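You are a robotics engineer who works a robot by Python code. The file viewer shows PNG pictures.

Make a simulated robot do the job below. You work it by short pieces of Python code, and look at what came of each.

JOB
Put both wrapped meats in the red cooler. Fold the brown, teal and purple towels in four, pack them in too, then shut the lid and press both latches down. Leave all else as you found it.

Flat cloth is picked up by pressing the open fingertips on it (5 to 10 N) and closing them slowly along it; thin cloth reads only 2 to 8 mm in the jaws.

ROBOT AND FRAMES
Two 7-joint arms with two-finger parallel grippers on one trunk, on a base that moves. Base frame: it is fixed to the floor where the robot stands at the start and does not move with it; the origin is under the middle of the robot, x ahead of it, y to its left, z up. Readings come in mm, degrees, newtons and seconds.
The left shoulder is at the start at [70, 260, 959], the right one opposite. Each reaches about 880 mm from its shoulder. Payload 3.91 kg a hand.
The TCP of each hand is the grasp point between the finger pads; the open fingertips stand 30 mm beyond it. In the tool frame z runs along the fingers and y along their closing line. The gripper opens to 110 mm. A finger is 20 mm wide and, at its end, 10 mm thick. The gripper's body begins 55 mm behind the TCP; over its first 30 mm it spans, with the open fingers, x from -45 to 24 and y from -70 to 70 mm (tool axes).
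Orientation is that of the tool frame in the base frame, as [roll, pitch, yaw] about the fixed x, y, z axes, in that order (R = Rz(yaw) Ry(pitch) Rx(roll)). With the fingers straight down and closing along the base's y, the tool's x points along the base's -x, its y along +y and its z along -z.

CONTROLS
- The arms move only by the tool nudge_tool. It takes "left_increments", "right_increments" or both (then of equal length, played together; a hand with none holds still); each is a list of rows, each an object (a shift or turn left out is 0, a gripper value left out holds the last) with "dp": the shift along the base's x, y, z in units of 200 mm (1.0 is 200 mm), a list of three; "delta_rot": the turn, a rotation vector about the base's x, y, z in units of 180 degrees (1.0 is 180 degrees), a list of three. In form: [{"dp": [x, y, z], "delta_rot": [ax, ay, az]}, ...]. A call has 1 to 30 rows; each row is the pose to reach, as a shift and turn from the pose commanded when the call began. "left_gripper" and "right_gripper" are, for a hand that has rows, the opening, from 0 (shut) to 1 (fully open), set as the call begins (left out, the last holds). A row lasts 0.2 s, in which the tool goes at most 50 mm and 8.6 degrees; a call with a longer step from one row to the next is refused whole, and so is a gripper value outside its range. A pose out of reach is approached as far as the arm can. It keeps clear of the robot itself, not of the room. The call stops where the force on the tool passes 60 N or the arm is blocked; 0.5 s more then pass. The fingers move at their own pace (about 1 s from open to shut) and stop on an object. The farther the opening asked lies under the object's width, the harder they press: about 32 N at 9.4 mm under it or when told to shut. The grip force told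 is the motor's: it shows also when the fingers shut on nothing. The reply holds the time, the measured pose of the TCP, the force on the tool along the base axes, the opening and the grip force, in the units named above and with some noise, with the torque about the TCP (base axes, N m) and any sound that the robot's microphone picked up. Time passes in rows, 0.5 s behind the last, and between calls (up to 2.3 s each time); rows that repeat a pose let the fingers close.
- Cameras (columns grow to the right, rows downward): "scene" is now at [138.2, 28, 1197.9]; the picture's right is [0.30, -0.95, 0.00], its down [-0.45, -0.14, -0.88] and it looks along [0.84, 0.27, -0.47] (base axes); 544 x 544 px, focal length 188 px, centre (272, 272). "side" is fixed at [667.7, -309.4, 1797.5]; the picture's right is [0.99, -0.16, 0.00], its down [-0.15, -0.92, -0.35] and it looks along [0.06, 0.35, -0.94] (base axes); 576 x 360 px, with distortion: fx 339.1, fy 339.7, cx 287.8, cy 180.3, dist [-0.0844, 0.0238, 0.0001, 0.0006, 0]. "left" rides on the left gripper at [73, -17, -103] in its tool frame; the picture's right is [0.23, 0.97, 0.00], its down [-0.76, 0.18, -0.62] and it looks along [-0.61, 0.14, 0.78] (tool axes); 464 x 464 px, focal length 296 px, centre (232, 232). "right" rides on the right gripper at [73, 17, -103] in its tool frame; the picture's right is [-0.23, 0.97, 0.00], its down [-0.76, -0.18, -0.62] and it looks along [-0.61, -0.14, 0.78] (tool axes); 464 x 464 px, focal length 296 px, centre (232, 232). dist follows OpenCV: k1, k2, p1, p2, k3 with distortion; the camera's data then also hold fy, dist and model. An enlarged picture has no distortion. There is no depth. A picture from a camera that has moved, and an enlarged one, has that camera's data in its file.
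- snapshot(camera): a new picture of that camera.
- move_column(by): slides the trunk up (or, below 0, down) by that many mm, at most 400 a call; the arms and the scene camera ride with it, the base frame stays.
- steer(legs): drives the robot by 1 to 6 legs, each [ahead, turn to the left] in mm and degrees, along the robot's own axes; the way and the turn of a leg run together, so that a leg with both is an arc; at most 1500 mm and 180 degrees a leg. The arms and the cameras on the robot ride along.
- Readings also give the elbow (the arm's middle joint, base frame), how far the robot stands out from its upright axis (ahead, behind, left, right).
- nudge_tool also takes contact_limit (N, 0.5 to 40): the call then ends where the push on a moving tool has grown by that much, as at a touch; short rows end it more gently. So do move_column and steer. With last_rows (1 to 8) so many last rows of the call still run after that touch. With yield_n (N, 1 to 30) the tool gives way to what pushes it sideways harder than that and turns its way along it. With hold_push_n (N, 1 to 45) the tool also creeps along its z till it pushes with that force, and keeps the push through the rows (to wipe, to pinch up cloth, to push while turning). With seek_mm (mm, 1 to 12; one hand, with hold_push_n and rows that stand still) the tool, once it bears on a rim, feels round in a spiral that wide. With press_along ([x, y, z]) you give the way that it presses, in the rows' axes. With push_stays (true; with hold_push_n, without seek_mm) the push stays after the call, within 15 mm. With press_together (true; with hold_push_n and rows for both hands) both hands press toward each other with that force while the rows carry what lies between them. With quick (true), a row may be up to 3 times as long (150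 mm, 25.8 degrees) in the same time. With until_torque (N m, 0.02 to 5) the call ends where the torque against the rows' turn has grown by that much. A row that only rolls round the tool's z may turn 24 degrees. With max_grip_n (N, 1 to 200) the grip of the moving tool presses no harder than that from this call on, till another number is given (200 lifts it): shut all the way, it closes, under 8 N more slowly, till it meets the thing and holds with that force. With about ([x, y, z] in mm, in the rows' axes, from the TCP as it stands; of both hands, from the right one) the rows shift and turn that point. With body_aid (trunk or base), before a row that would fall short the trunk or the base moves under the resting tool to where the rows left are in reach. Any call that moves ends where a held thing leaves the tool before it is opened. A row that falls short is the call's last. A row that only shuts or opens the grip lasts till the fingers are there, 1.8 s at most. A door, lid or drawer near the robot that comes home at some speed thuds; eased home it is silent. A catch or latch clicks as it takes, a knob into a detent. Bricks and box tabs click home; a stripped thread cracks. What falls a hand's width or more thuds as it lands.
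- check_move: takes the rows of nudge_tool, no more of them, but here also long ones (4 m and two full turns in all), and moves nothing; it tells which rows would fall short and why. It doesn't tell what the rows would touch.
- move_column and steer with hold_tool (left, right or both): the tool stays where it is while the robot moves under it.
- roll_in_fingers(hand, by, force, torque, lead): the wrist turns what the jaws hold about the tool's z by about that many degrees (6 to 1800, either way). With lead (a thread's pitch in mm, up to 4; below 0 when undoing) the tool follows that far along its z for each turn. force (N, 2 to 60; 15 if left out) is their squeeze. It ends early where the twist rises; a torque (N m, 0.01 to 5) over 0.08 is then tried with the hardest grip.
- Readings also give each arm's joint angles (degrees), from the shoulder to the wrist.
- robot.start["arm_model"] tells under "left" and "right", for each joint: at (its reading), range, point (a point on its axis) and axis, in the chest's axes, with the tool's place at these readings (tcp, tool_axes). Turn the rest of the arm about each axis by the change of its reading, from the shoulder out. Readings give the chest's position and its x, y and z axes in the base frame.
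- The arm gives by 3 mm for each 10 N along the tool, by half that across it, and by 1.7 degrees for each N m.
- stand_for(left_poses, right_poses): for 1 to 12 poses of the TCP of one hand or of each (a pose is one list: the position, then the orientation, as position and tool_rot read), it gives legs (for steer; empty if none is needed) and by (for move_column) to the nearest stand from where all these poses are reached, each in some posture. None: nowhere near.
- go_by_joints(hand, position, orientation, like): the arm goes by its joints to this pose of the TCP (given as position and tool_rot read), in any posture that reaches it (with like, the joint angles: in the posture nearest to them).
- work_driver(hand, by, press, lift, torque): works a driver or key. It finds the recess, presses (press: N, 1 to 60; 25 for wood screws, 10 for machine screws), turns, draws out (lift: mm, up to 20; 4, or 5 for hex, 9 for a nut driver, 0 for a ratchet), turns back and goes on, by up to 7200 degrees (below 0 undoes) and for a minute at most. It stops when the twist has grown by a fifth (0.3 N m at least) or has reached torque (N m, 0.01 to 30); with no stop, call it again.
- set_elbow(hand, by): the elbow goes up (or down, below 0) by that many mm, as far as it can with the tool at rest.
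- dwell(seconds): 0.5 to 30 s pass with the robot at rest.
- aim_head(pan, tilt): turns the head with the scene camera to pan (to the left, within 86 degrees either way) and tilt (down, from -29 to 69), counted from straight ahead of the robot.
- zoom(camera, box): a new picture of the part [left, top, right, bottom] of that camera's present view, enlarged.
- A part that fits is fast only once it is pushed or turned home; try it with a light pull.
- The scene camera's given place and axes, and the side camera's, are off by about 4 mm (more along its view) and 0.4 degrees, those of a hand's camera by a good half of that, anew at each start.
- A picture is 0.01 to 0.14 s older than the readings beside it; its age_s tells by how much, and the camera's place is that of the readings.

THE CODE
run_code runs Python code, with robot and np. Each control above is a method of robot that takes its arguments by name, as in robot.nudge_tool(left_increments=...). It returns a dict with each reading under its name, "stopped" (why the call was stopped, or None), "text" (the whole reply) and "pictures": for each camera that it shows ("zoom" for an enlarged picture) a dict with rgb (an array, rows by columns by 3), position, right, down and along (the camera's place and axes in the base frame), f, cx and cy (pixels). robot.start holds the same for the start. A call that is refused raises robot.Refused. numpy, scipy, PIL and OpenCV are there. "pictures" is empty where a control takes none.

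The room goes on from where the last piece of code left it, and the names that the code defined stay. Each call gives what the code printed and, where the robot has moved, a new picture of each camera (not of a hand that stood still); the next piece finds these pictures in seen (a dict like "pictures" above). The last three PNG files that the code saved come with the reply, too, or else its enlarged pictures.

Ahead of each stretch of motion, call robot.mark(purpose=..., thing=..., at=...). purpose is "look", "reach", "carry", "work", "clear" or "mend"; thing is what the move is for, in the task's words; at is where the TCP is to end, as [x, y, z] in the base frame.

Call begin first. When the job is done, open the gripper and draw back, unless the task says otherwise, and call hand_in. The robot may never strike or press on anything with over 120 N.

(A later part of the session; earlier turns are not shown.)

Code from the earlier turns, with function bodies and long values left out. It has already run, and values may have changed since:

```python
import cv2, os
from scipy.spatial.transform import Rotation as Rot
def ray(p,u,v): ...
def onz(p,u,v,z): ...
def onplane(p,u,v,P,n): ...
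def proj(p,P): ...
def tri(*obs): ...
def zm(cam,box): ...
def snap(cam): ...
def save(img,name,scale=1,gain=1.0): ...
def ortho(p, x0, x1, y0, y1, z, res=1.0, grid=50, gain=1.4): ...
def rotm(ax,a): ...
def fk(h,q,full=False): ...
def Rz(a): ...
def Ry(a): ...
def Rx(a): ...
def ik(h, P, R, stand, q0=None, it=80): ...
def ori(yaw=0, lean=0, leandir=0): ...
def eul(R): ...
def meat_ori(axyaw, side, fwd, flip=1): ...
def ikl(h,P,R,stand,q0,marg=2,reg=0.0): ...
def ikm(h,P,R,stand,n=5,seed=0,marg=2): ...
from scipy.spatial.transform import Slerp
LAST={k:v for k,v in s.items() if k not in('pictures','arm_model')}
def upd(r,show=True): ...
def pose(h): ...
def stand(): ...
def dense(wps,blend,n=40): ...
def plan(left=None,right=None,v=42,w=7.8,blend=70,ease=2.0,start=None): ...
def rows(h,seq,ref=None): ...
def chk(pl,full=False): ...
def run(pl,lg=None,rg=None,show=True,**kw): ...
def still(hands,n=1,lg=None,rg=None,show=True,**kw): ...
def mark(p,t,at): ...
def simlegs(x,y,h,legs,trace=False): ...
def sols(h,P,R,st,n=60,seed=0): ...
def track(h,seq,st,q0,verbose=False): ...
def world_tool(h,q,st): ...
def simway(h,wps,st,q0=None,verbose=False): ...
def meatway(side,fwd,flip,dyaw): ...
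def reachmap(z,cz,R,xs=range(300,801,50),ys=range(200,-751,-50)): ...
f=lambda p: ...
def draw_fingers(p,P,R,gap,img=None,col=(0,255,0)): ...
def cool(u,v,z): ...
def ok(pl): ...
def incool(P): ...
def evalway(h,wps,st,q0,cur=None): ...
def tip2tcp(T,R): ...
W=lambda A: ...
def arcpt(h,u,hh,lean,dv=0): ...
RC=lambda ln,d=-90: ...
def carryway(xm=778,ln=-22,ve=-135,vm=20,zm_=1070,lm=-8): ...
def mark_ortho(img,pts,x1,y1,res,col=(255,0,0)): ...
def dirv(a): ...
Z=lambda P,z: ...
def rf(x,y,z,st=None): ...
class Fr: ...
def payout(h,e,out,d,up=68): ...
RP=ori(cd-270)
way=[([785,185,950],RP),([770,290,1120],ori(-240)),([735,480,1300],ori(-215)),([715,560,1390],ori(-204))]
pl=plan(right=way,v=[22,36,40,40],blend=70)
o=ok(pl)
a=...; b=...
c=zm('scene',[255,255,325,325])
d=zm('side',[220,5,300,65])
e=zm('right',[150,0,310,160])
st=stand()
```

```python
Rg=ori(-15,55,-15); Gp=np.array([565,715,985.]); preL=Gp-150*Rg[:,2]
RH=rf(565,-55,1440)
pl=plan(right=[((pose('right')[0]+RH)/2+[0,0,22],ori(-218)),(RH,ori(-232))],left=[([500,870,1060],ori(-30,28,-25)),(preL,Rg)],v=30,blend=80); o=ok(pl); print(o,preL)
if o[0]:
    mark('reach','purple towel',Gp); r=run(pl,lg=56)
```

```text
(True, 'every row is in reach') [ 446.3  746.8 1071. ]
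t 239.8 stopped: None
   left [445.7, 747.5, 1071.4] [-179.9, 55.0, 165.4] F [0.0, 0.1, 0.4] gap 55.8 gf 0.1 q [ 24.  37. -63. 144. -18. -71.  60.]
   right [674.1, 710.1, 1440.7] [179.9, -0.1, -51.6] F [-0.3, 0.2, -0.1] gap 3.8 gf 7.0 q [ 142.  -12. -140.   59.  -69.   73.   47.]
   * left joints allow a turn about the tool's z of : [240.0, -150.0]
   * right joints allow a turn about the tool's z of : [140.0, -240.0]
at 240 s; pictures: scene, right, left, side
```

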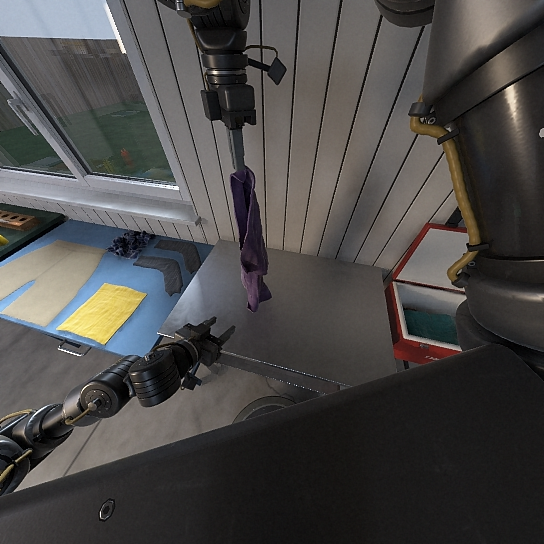

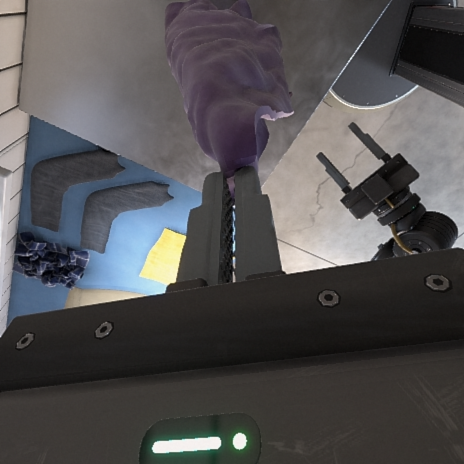

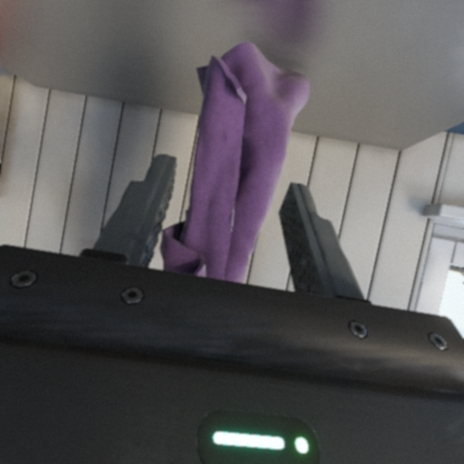

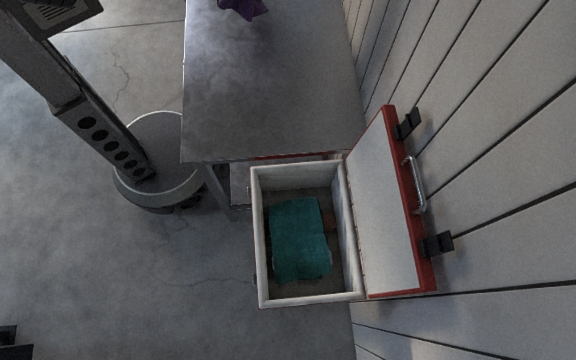

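```python
c=zm('scene',[215,240,295,320]); save(c,'o1.png',1.7,1.7); d=zm('side',[205,0,280,45]); save(d,'o2.png',1.7,2.0); e=zm('left',[160,25,330,195]); save(e,'o3.png',2.0,1.4)
```

```text
at 243 s; pictures: o1.png, o2.png, o3.png
```

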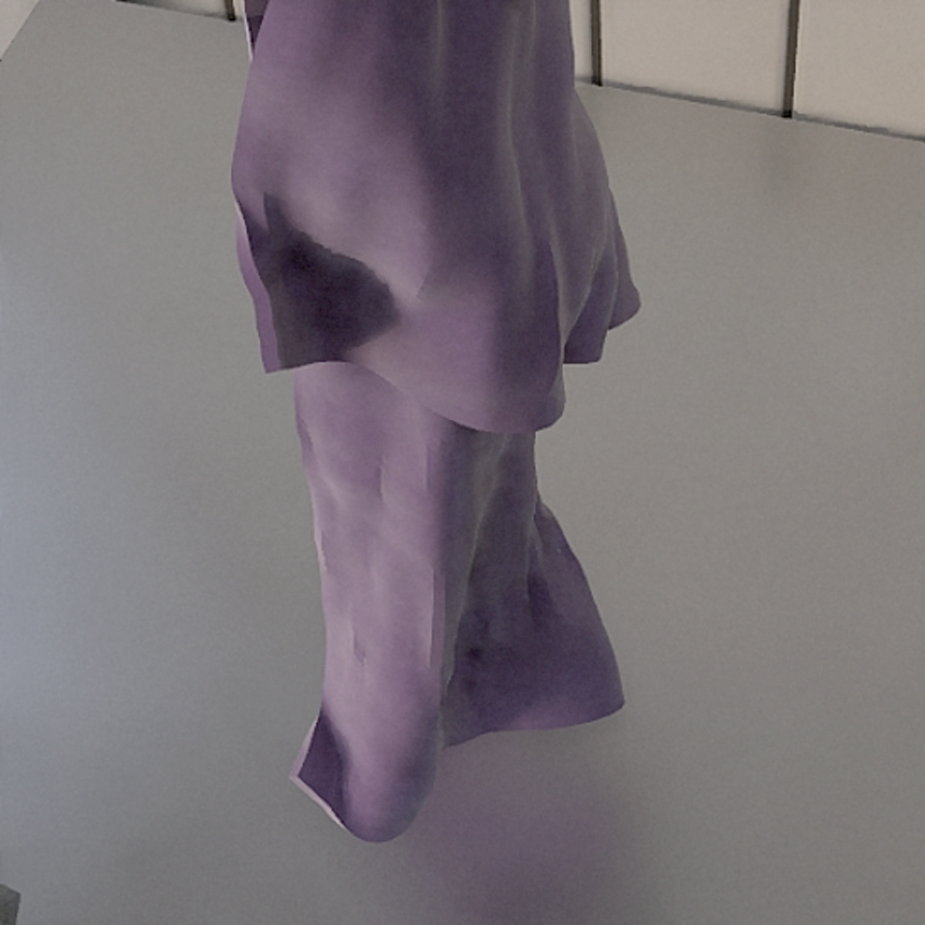

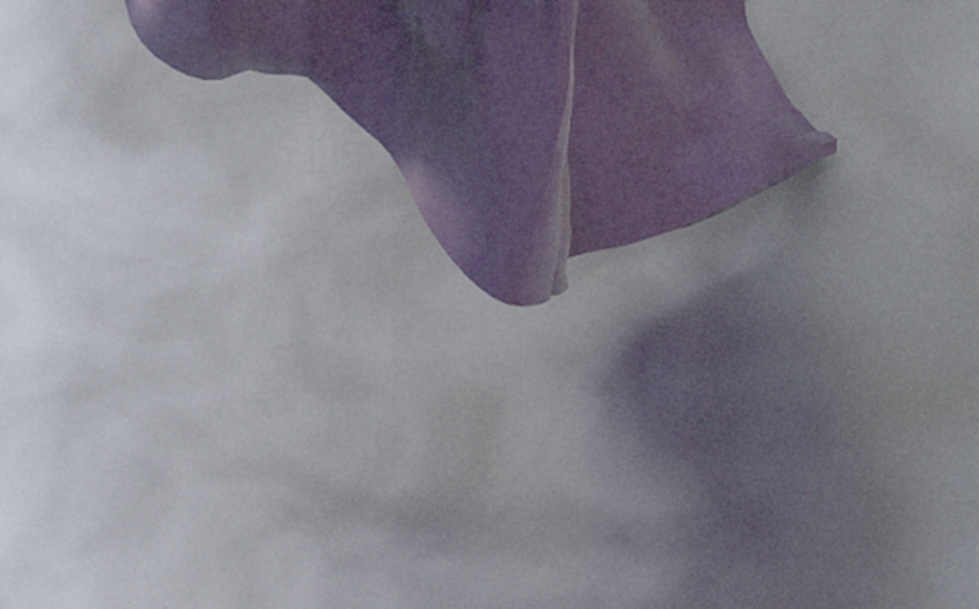

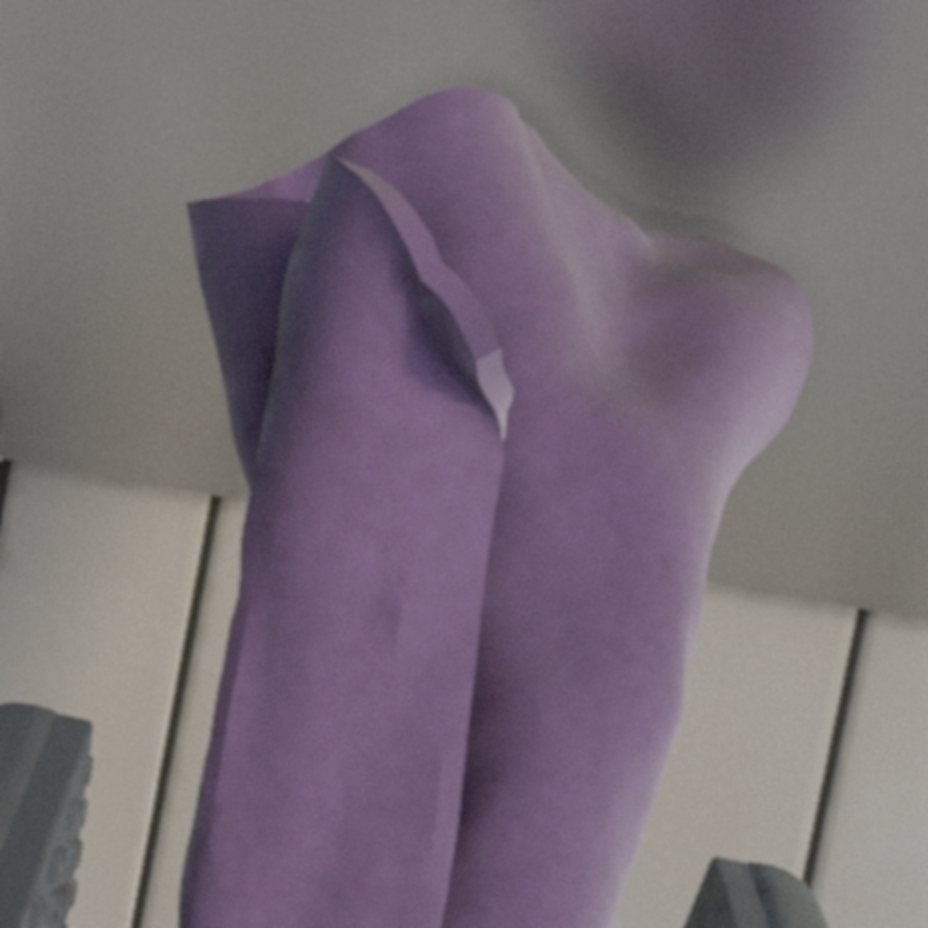

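```python
def curve_match(pa,ca,pb,cb,sa,sb):
    cb=np.array(cb,float); t=np.linspace(0,len(cb)-1,200); B=np.stack([np.interp(t,np.arange(len(cb)),cb[:,i]) for i in (0,1)],-1)
    for u,v in ca:
        res=[tri((pa,u/sa,v/sa),(pb,x/sb,y/sb)) for x,y in B]; k=int(np.argmin([r_[1][0] for r_ in res])); print((u,v),B[k],res[k])
print('tip',tri((c,292/1.7,777/1.7),(e,490/2,355/2)))
print('round',tri((c,378/1.7,840/1.7),(e,337/2,157/2)))
print('long edge'); curve_match(c,[(308,740),(324,700),(326,620),(318,530),(300,420)],e,[(505,380),(503,450),(485,600),(465,770),(443,925)],1.7,2)
print('short edge'); curve_match(c,[(315,797),(345,828)],e,[(490,350),(435,270),(390,195),(337,157)],1.7,2)
print('tube far side'); curve_match(c,[(432,790),(442,720),(445,600)],e,[(330,160),(290,270),(255,480),(235,640),(185,900)],1.7,2)
print('bulge',tri((c,622/1.7,700/1.7),(e,190/2,204/2)),tri((d,520/1.7,303/1.7),(e,190/2,204/2)),tri((d,210/1.7,78/1.7),(e,337/2,157/2)))
```

```text
tip (array([575.7, 732.9, 964.3]), [7.9, 7.9])
round (array([569.1, 705.3, 941.8]), [8.4, 8.4])
long edge
(308, 740) [488.4 571.4] (array([578.7, 731.4, 992.1]), [0.0, 0.0])
(324, 700) [484.4 605.1] (array([592.7, 730.2, 993.6]), [0.1, 0.1])
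(326, 620) [465.1 769.1] (array([ 606.4,  730.5, 1018.5]), [0.0, 0.0])
(318, 530) [443. 925.] (array([ 619.9,  732.1, 1045.7]), [1.8, 1.8])
(300, 420) [443. 925.] (array([ 653.9,  738.1, 1047.5]), [12.5, 12.5])
short edge
(315, 797) [490. 350.] (array([573.8, 728.8, 961.8]), [3.3, 3.3])
(345, 828) [461.  307.8] (array([569.3, 720.9, 956.4]), [0.0, 0.0])
tube far side
(432, 790) [261.  444.1] (array([576. , 692.1, 978.7]), [0.1, 0.1])
(442, 720) [238.7 610.3] (array([ 587.9,  690.1, 1002. ]), [0.0, 0.0])
(445, 600) [185. 900.] (array([ 599.4,  687.6, 1050.7]), [0.8, 0.8])
bulge (array([661.6, 647.1, 902.7]), [3.7, 3.7]) (array([663.8, 641.6, 898. ]), [1.5, 1.5]) (array([587.7, 694.9, 929.3]), [3.0, 3.0])
at 243 s; pictures: none, as the robot has not moved
```

```python
c2_=zm('scene',[195,265,295,365]); e2_=zm('left',[160,25,330,195]); c3_=zm('scene',[195,265,295,365]); e3_=zm('left',[160,25,330,195])
print(np.abs(e2_['rgb'].astype(int)-e['rgb']).mean(),np.abs(e2_['rgb'].astype(int)-e3_['rgb']).mean())
P,R=pose('left'); save(draw_fingers(c3_,P,R,55.8),'o1.png',1.7,1.7); save(np.hstack([e['rgb'],e2_['rgb'],e3_['rgb']]),'o2.png',1.0,1.4)
```

```text
6.20600165973048 9.703615797166073
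at 246 s; pictures: o1.png, o2.png
```

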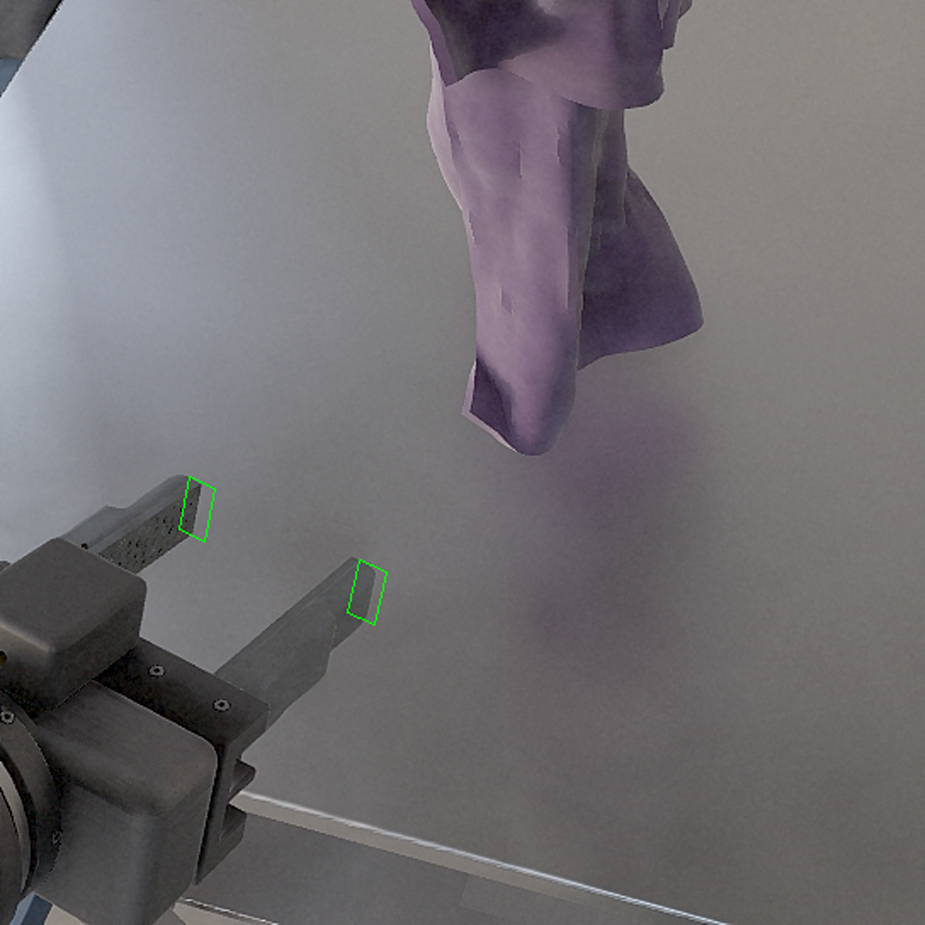

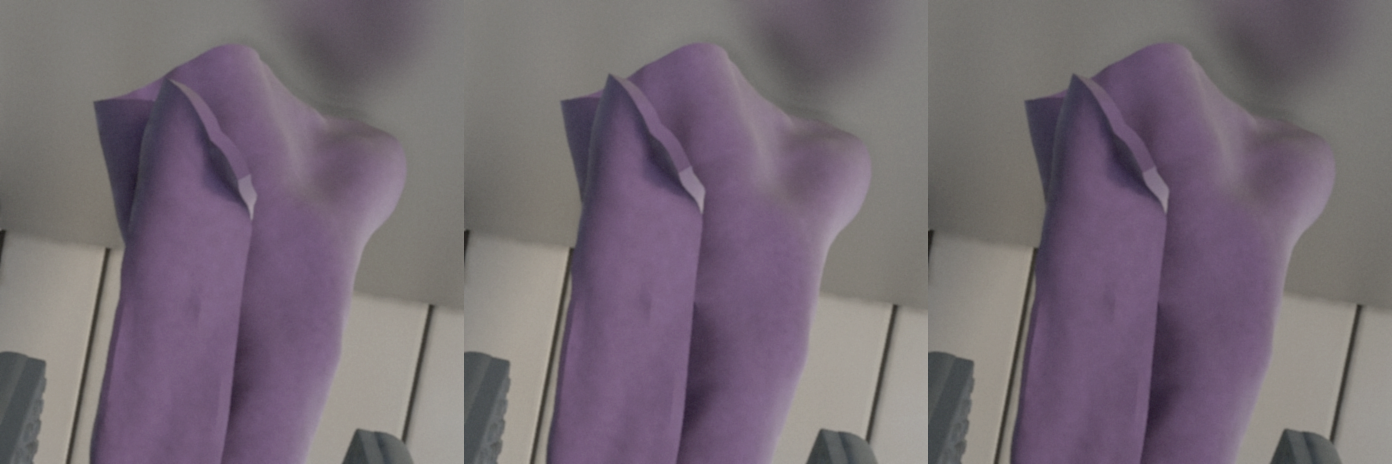

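```python
print('tip',tri((c3_,471/1.7,417/1.7),(e3_,220,172)),'round',tri((c3_,538/1.7,459/1.7),(e3_,147,74)))
c=zm('scene',[215,240,295,320]); e=zm('left',[160,25,330,195]); f_=zm('right',[150,0,320,170])
save(c,'o1.png',1.7,1.7); save(e,'o2.png',2.0,1.4); save(f_,'o3.png',2.0,1.7)
```

```text
tip (array([574.3, 717.8, 960. ]), [0.0, 0.0]) round (array([572.9, 690.8, 934.8]), [1.4, 1.4])
at 246 s; pictures: o1.png, o2.png, o3.png
```

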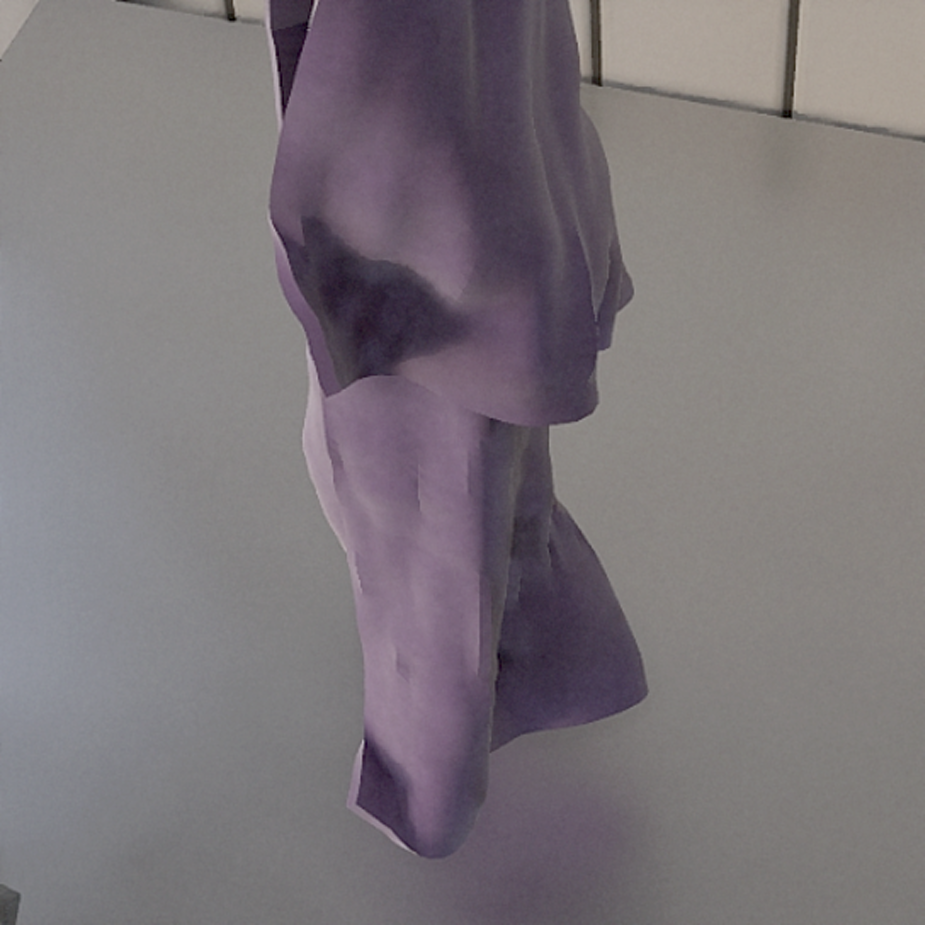

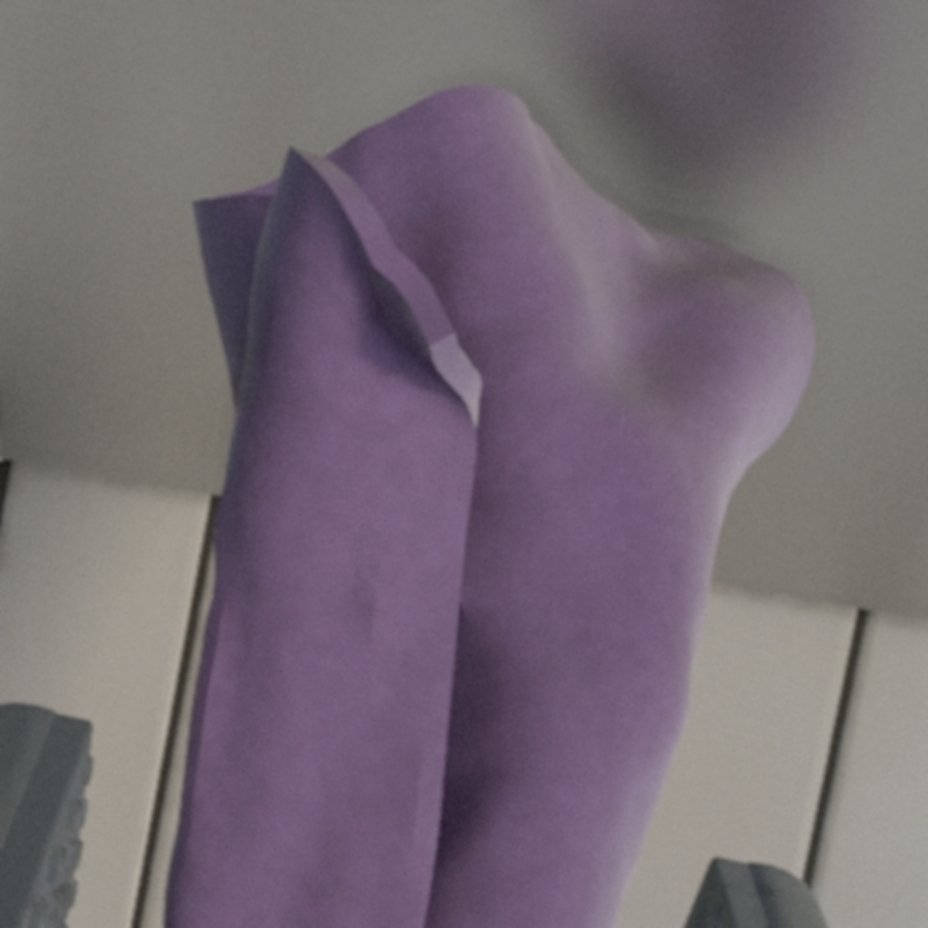

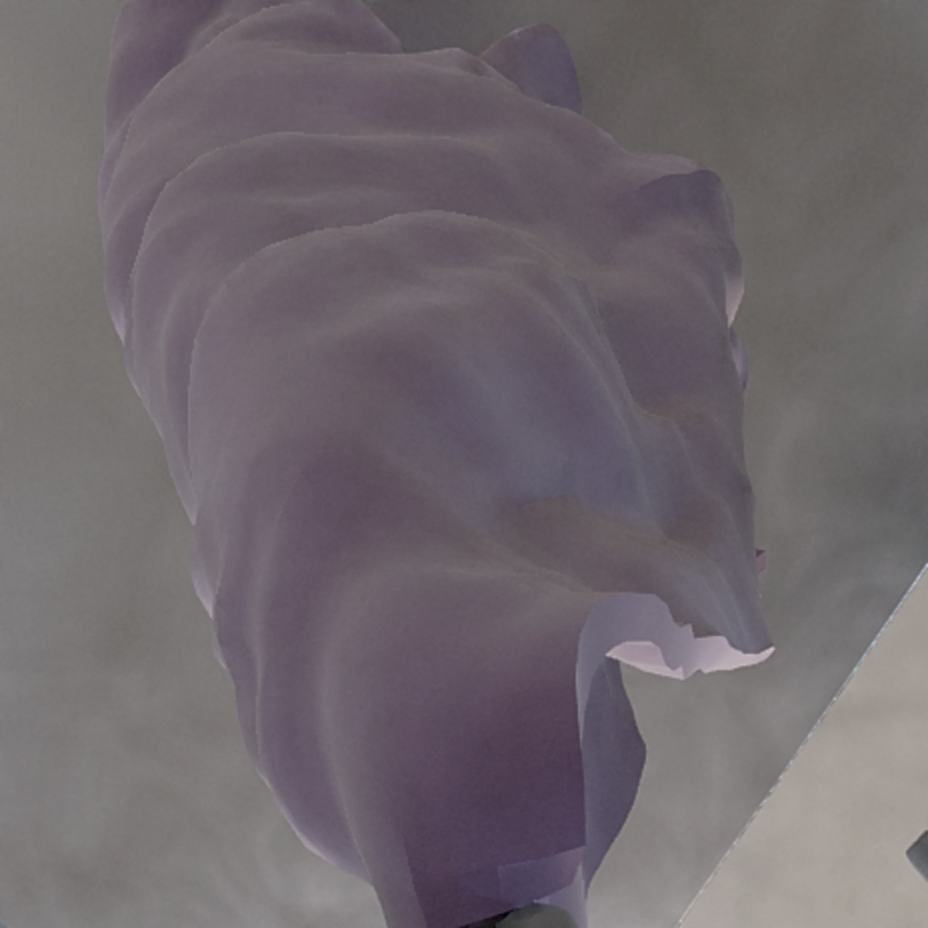

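```python
print('tip',tri((c,353/1.7,806/1.7),(e,443/2,343/2)))
print('round',tri((c,432/1.7,857/1.7),(e,292/2,148/2)))
print('long edge'); curve_match(c,[(358,760),(364,730),(364,650),(352,565)],e,[(470,380),(477,430),(462,600),(445,770),(427,925)],1.7,2)
print('short edge'); curve_match(c,[(378,826),(405,848)],e,[(443,343),(385,255),(340,185),(292,148)],1.7,2)
print('tube far side'); curve_match(c,[(483,800),(492,720),(492,600)],e,[(288,155),(255,260),(225,480),(200,640),(168,900)],1.7,2)
print('mole',tri((c,401/1.7,665/1.7),(e,364/2,600/2)))
print(Rg.T, LAST['left_joint angles'])
```

```text
tip (array([575.2, 718.8, 959.9]), [0.8, 0.8])
round (array([572.4, 692.4, 936.2]), [3.2, 3.2])
long edge
(358, 760) [473.4 404.1] (array([591.1, 722.2, 961.7]), [0.0, 0.0])
(364, 730) [475.7 444.5] (array([600.6, 722.5, 964.6]), [0.0, 0.0])
(364, 650) [459.8 622.2] (array([614.4, 723.6, 991.1]), [0.0, 0.0])
(352, 565) [438.6 825.3] (array([ 622.5,  725.8, 1026.7]), [0.1, 0.1])
short edge
(378, 826) [408.9 291.3] (array([573.7, 711.5, 953. ]), [0.0, 0.0])
(405, 848) [364.2 222.6] (array([572. , 702.9, 944.3]), [0.0, 0.0])
tube far side
(483, 800) [250.6 292.1] (array([591.4, 681.3, 948.5]), [0.1, 0.1])
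(492, 720) [221.2 504.1] (array([603.1, 679.3, 980.3]), [0.0, 0.0])
(492, 600) [179.6 805.9] (array([ 614.1,  678.7, 1032.5]), [0.1, 0.1])
mole (array([609.6, 708.3, 992.1]), [1.9, 1.9])
[[-0.6  0.1 -0.8]
 [ 0.3  1.  -0. ]
 [ 0.8 -0.2 -0.6]] [24.2, 36.7, -62.8, 143.7, -18.4, -71.2, 60.5]
at 246 s; pictures: none, as the robot has not moved
```

```python
def frame(z,y):
    z=np.array(z,float); z/=np.linalg.norm(z); y=np.array(y,float); y-=z*(y@z); y/=np.linalg.norm(y); return np.stack([np.cross(y,z),y,z],1)
Rg=frame([0.34,-0.80,-0.48],[0.5,0.55,-0.66]); X=np.array([589,711,958.]); Gp=X-11*Rg[:,2]; preL=Gp-65*Rg[:,2]
print(Rg.T,Gp,preL)
way=[(Gp-110*Rg[:,2]+[-25,0,5],Rg),(preL,Rg)]
print(evalway('left',way+[(Gp,Rg),(rf(500,220,1200),ori(-65))],stand(),LAST['left_joint angles']))
o=ok(plan(left=way+[(Gp,Rg)],blend=30)); print(o)
if o[0]:
    r=run(plan(left=way,v=30,blend=30),lg=50)
```

```text
[[-0.8  0.  -0.6]
 [ 0.5  0.6 -0.6]
 [ 0.3 -0.8 -0.5]] [585.2 719.9 963.3] [563.  772.2 994.7]
([0, 0, 0, 0], array([ 113.4,   30.6, -108.2,  109.6,  -77.7,   16.9,   77.8]))
(True, 'every row is in reach')
t 247.9 stopped: None
   left [563.1, 771.5, 994.2] [-126.8, 36.7, 178.7] F [-0.2, 0.1, 0.4] gap 49.8 gf 0.0 q [ 57.  35. -86.  93. -30.  16.  93.]
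   right [674.7, 709.5, 1440.9] [179.9, -0.1, -51.6] F [-0.3, 0.2, -0.4] gap 3.8 gf 6.2 q [ 142.  -12. -141.   59.  -69.   73.   47.]
   * left joints allow a turn about the tool's z of : [290.0, -90.0]
at 248 s; pictures: scene, left, side
```

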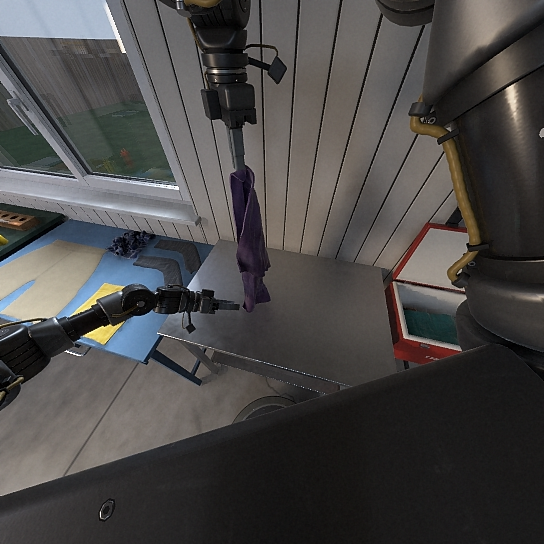

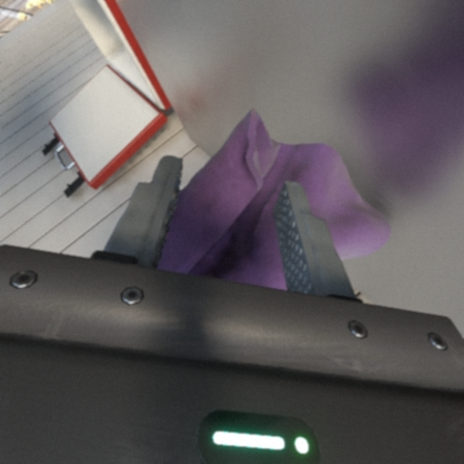

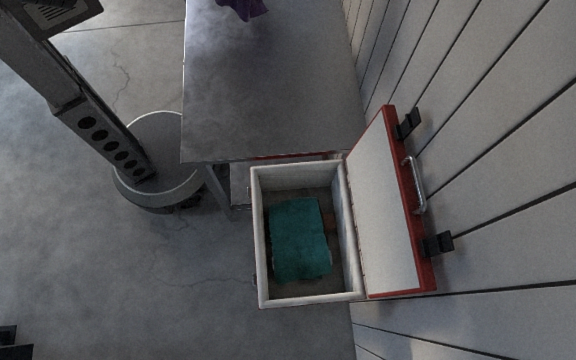

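```python
e=zm('left',[140,70,340,270]); c=zm('scene',[215,265,285,335])
def draw_pads(p,P,R,gap,img=None):
    a=(p['rgb'] if img is None else img).copy()
    for sg in (-1,1):
        c_=[P+R@np.array([x,sg*gap/2,z]) for x,z in ((-10,30),(10,30),(10,-10),(-10,-10))]
        cv2.polylines(a,[np.round(proj(p,c_)).astype(np.int32)],True,(0,255,0),1)
    return a
ie=draw_pads(e,Gp,Rg,50); ic=draw_pads(c,Gp,Rg,50)
for P in ([575.2,718.8,959.9],[600.6,722.5,964.6],[614.4,723.6,991.1],[572.4,692.4,936.2]):
    cv2.circle(ie,tuple(int(x) for x in proj(e,P)),2,(255,0,0),-1); cv2.circle(ic,tuple(int(x) for x in proj(c,P)),2,(255,0,0),-1)
save(ie,'o1.png',1.8,1.4); save(ic,'o2.png',1.6,1.6)
```

```text
at 249 s; pictures: o1.png, o2.png
```

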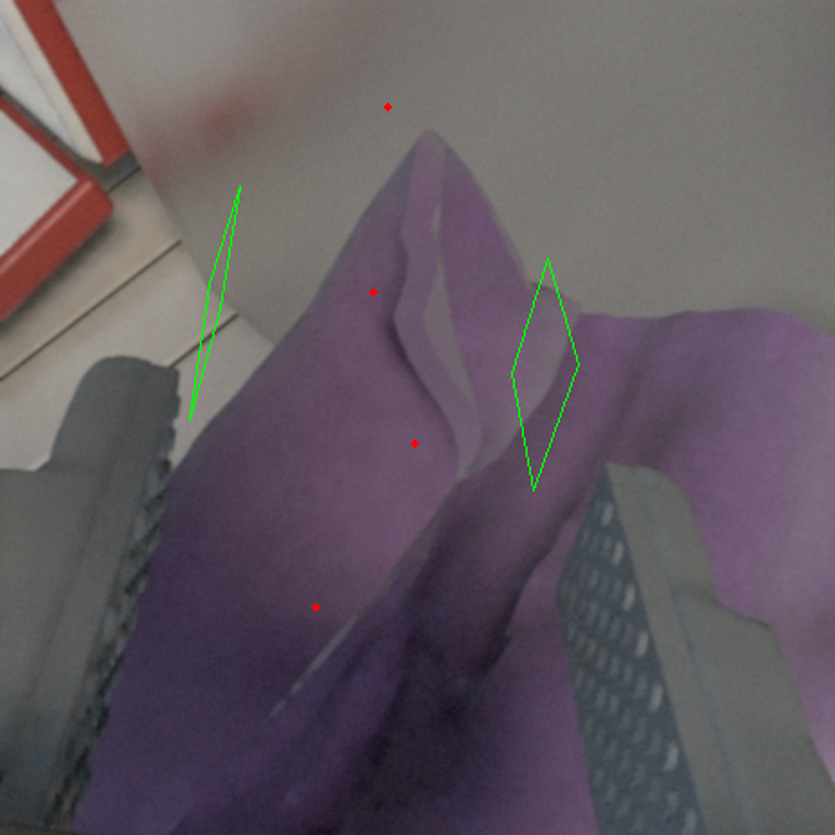

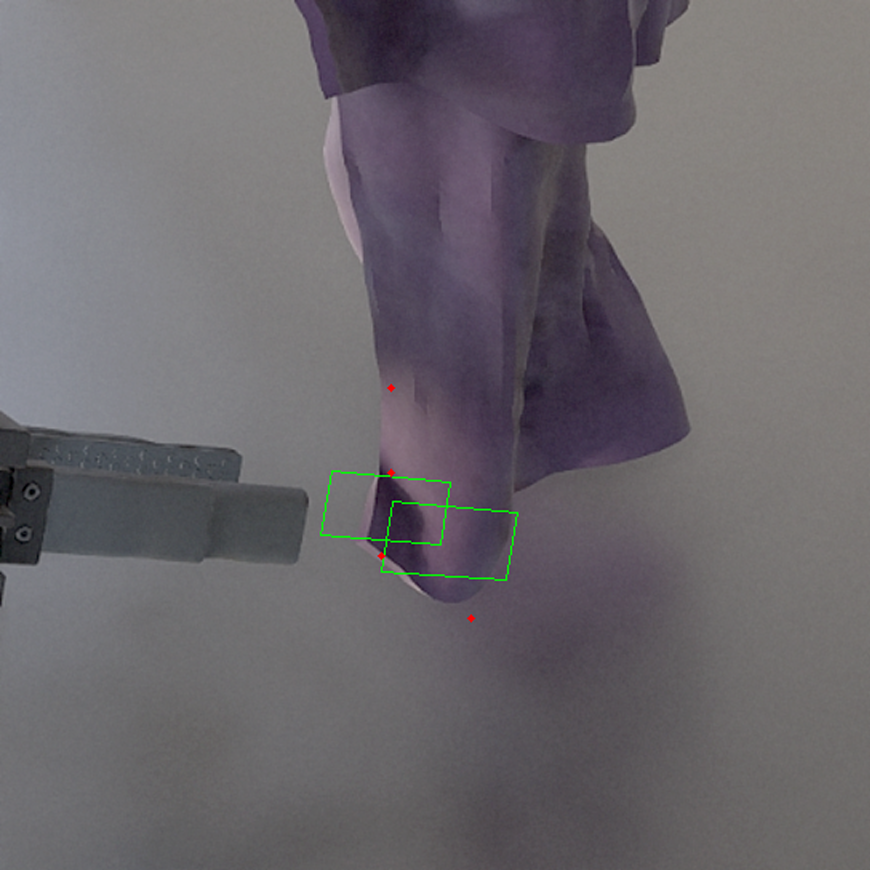

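```python
tp,err=tri((e,398/1.8,320/1.8),(c,365/1.6,543/1.6)); print(tp,err)
dsh=tp-np.array([575.2,718.8,959.9]); Gp2=Gp+dsh-1.5*Rg[:,0]; print(Gp2)
if np.linalg.norm(dsh)<14:
    mark('reach','purple towel',Gp2)
    r=run(plan(left=[(Gp2-40*Rg[:,2],Rg),(Gp2,Rg)],v=18,blend=15),show=False)
    e0=zm('left',[140,70,340,270])
    r=still(['left'],1,lg=0,max_grip_n=200)
    e=zm('left',[140,70,340,270]); c=zm('scene',[215,265,285,335]); save(np.hstack([e0['rgb'],e['rgb']]),'o1.png',1.3,1.4); save(c,'o2.png',1.6,1.6)
```

```text
[577.6 724.4 960.6] [0.7, 0.7]
[588.9 725.4 964.9]
t 252.3 stopped: None
   left [588.7, 725.8, 965.5] [-127.5, 36.7, 178.9] F [0.1, 0.0, 0.7] gap 4.6 gf 32.4 q [ 56.  27. -88.  86. -28.  13.  93.]
   right [674.9, 709.2, 1440.7] [179.8, -0.1, -51.6] F [-0.4, 0.2, -0.7] gap 3.8 gf 6.5 q [ 142.  -12. -141.   59.  -69.   73.   46.]
   * left_mean force : [0.06, -0.06, 0.56]
   * right_mean force : [-0.4, 0.26, -0.64]
   * left joints allow a turn about the tool's z of : [290.0, -100.0]
at 253 s; pictures: scene, left, side, o1.png, o2.png
```

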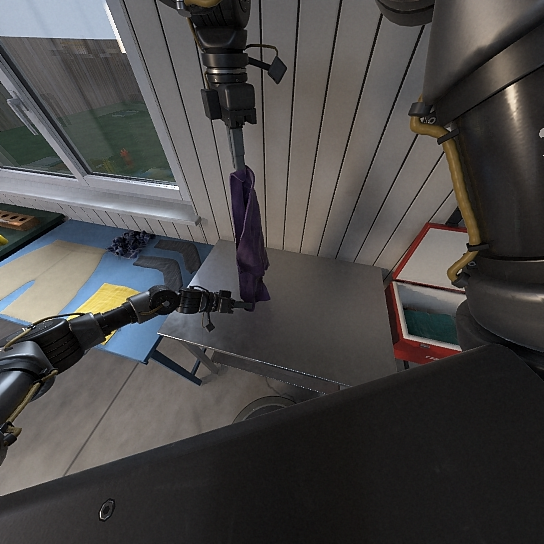

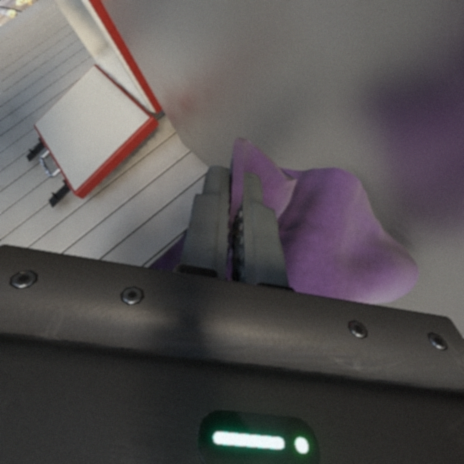

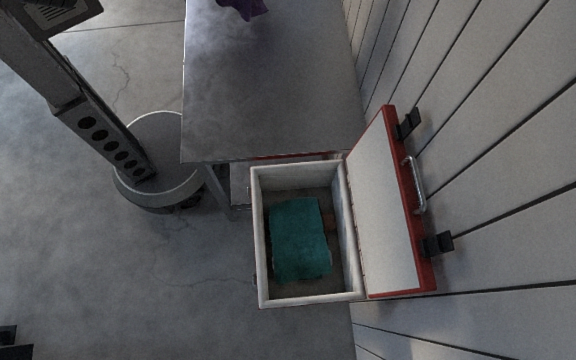

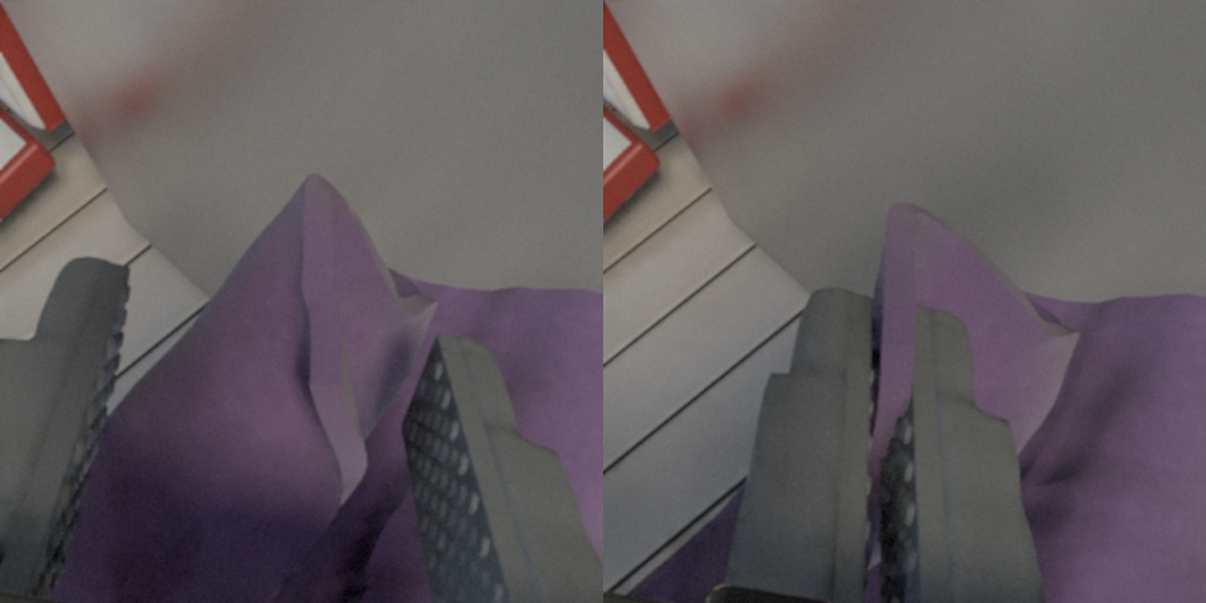

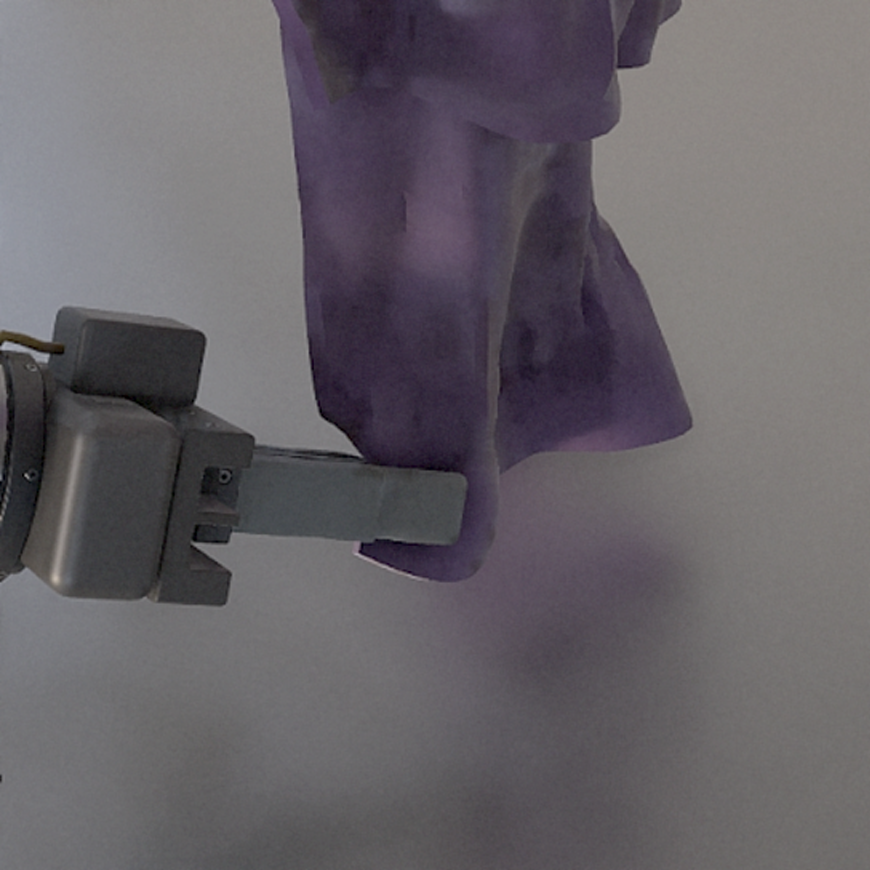

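```python
F=Fr([648,715,0],14,221,-180,-309)
L1=F.pt('left',-125,345,10); R1=F.pt('right',-125,345,0); print(L1[0],R1[0])
Lm=(np.array([500,860,1070.]),Slerp([0,1],Rot.from_matrix([pose('left')[1],L1[1]]))(0.5).as_matrix()); Rm=(np.array([640,585,1365.]),ori(-219))
pl=plan(left=[Lm,L1],right=[Rm,R1],v=26,blend=120)
print('max dist',max(np.linalg.norm((a_[0]+15*a_[1][:,2])-(b_[0]+30*b_[1][:,2])) for a_,b_ in zip(pl['left'],pl['right'])))
o=ok(pl); print(o)
if o[0]:
    mark('work','purple towel',R1[0]); r=run(pl)
```

```text
[ 468.2  897.9 1219.5] [ 580.2  470.3 1220. ]
max dist 451.8398661652778
(True, 'every row is in reach')
t 257.3 stopped: None
   left [468.4, 896.7, 1219.5] [170.2, 0.1, 104.2] F [-0.1, -0.7, -0.5] gap 4.4 gf 31.8 q [ 121.   31. -110.  128.  -70.    9.   85.]
   right [580.3, 470.8, 1220.1] [-179.8, 0.2, -25.2] F [-0.4, 0.5, 0.1] gap 3.6 gf 5.4 q [ 132.   34. -122.  139.  -60.   18.   60.]
   * left joints allow a turn about the tool's z of : [250.0, -80.0]
   * right joints allow a turn about the tool's z of : [110.0, -230.0]
at 257 s; pictures: scene, right, left, side
```

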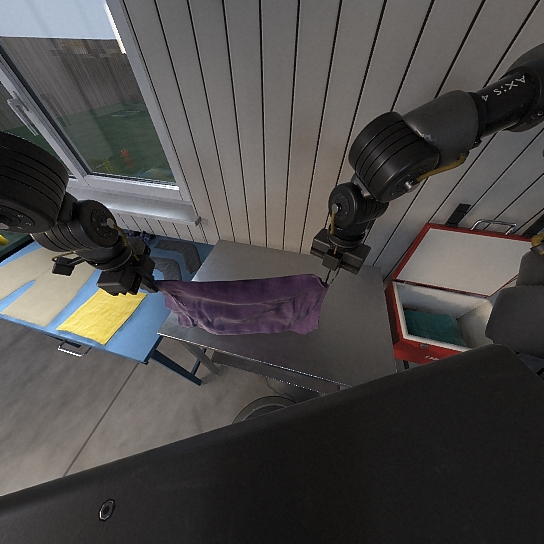

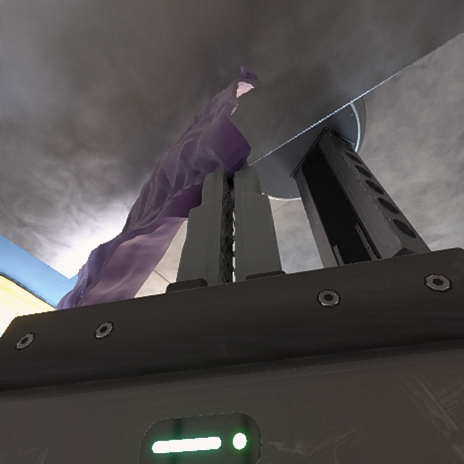

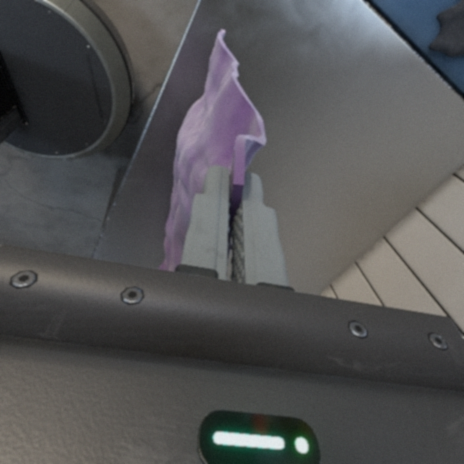

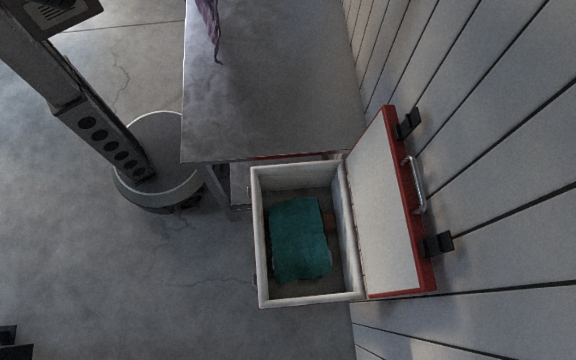

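```python
b=zm('scene',[140,220,360,380]); a=zm('side',[170,0,270,75]); e=zm('left',[150,10,310,200]); save(b,'o1.png',1.8,1.7); save(a,'o2.png',1.6,1.6); save(e,'o3.png',1.6,1.3)
```

```text
at 260 s; pictures: o1.png, o2.png, o3.png
```

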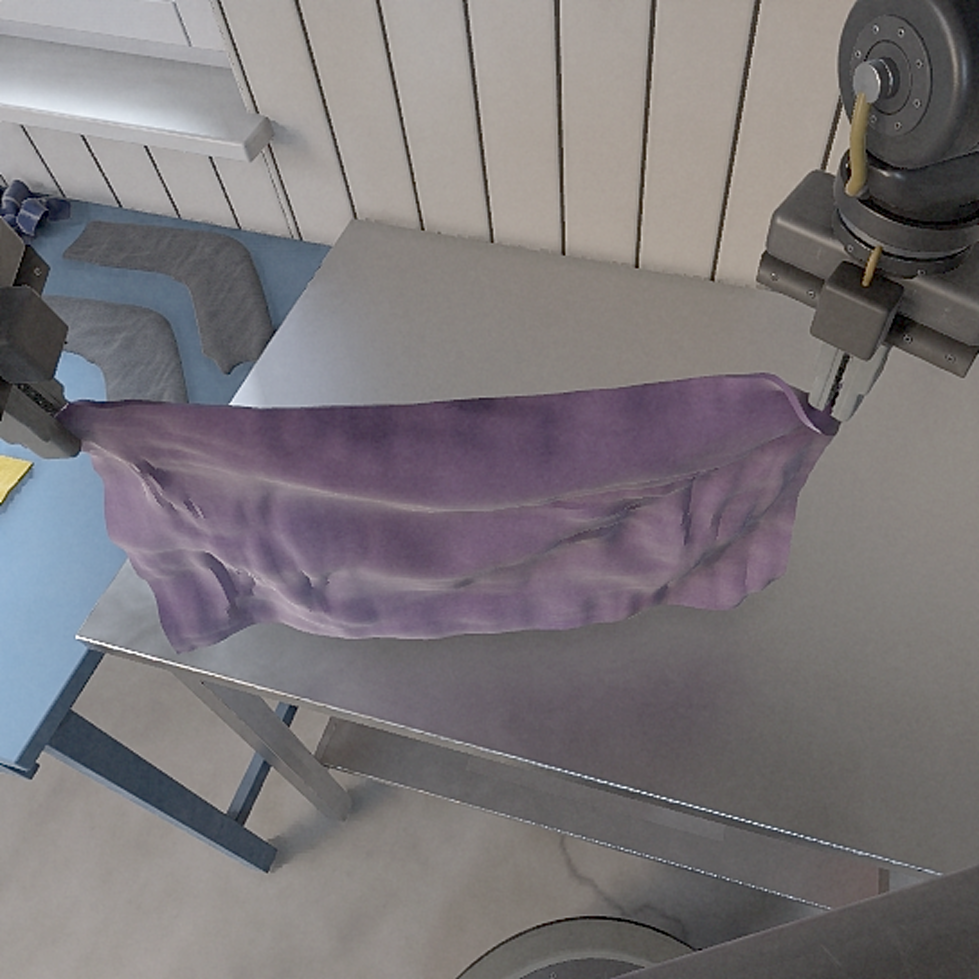

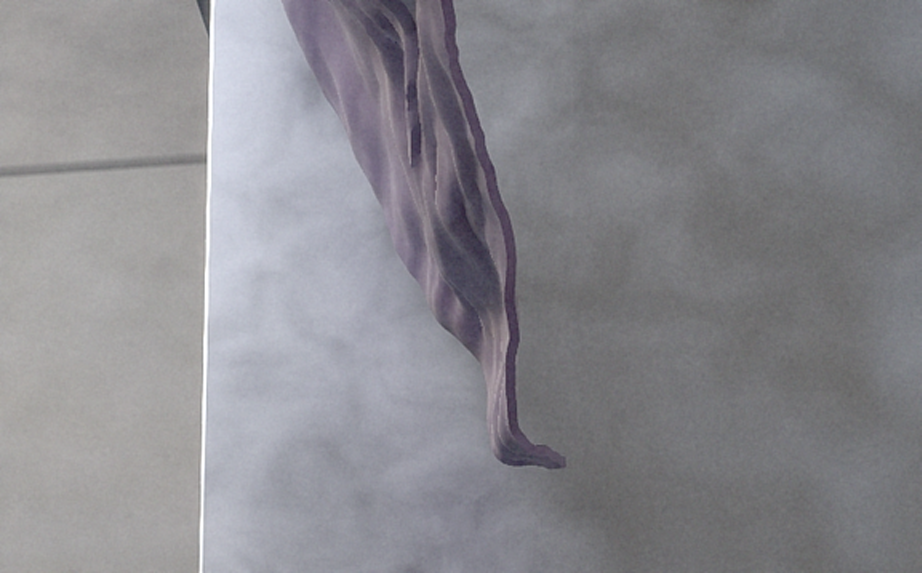

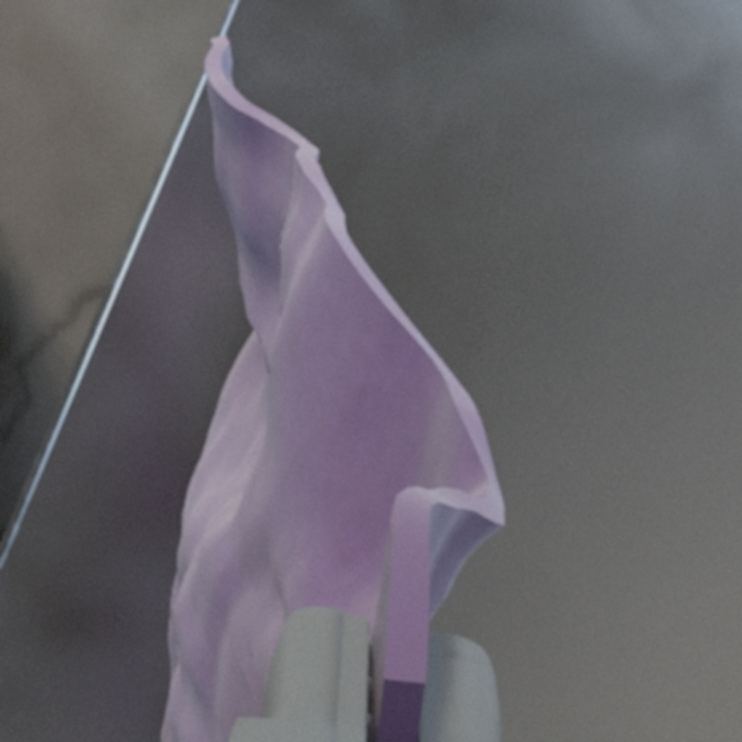

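```python
BL=tri((b,178/1.8,653/1.8),(e,220/1.6,38/1.6)); BR=tri((b,738/1.8,608/1.8),(a,508/1.6,462/1.6)); print(BL,F.uv(BL[0]),BR,F.uv(BR[0]))
B2=[(-112,312,0,3),(-62,278,0,3),(35,195,0,3),(118,128,4,3)]; B3=[(55,124,4,3),(-5,96,0,3),(-45,58,-8,3),(-52,12,0,3)]
print(ok(plan(**F.W(B2+B3),v=24,blend=[15,30,30,0,25,25,15])))
```

```text
(array([453. , 937.1, 907.2]), [1.1, 1.1]) [-135.5  262.7] (array([582.5, 487.7, 891.2]), [1.2, 1.2]) [-118.5 -204.7]
(True, 'every row is in reach')
at 262 s; pictures: scene, side
```

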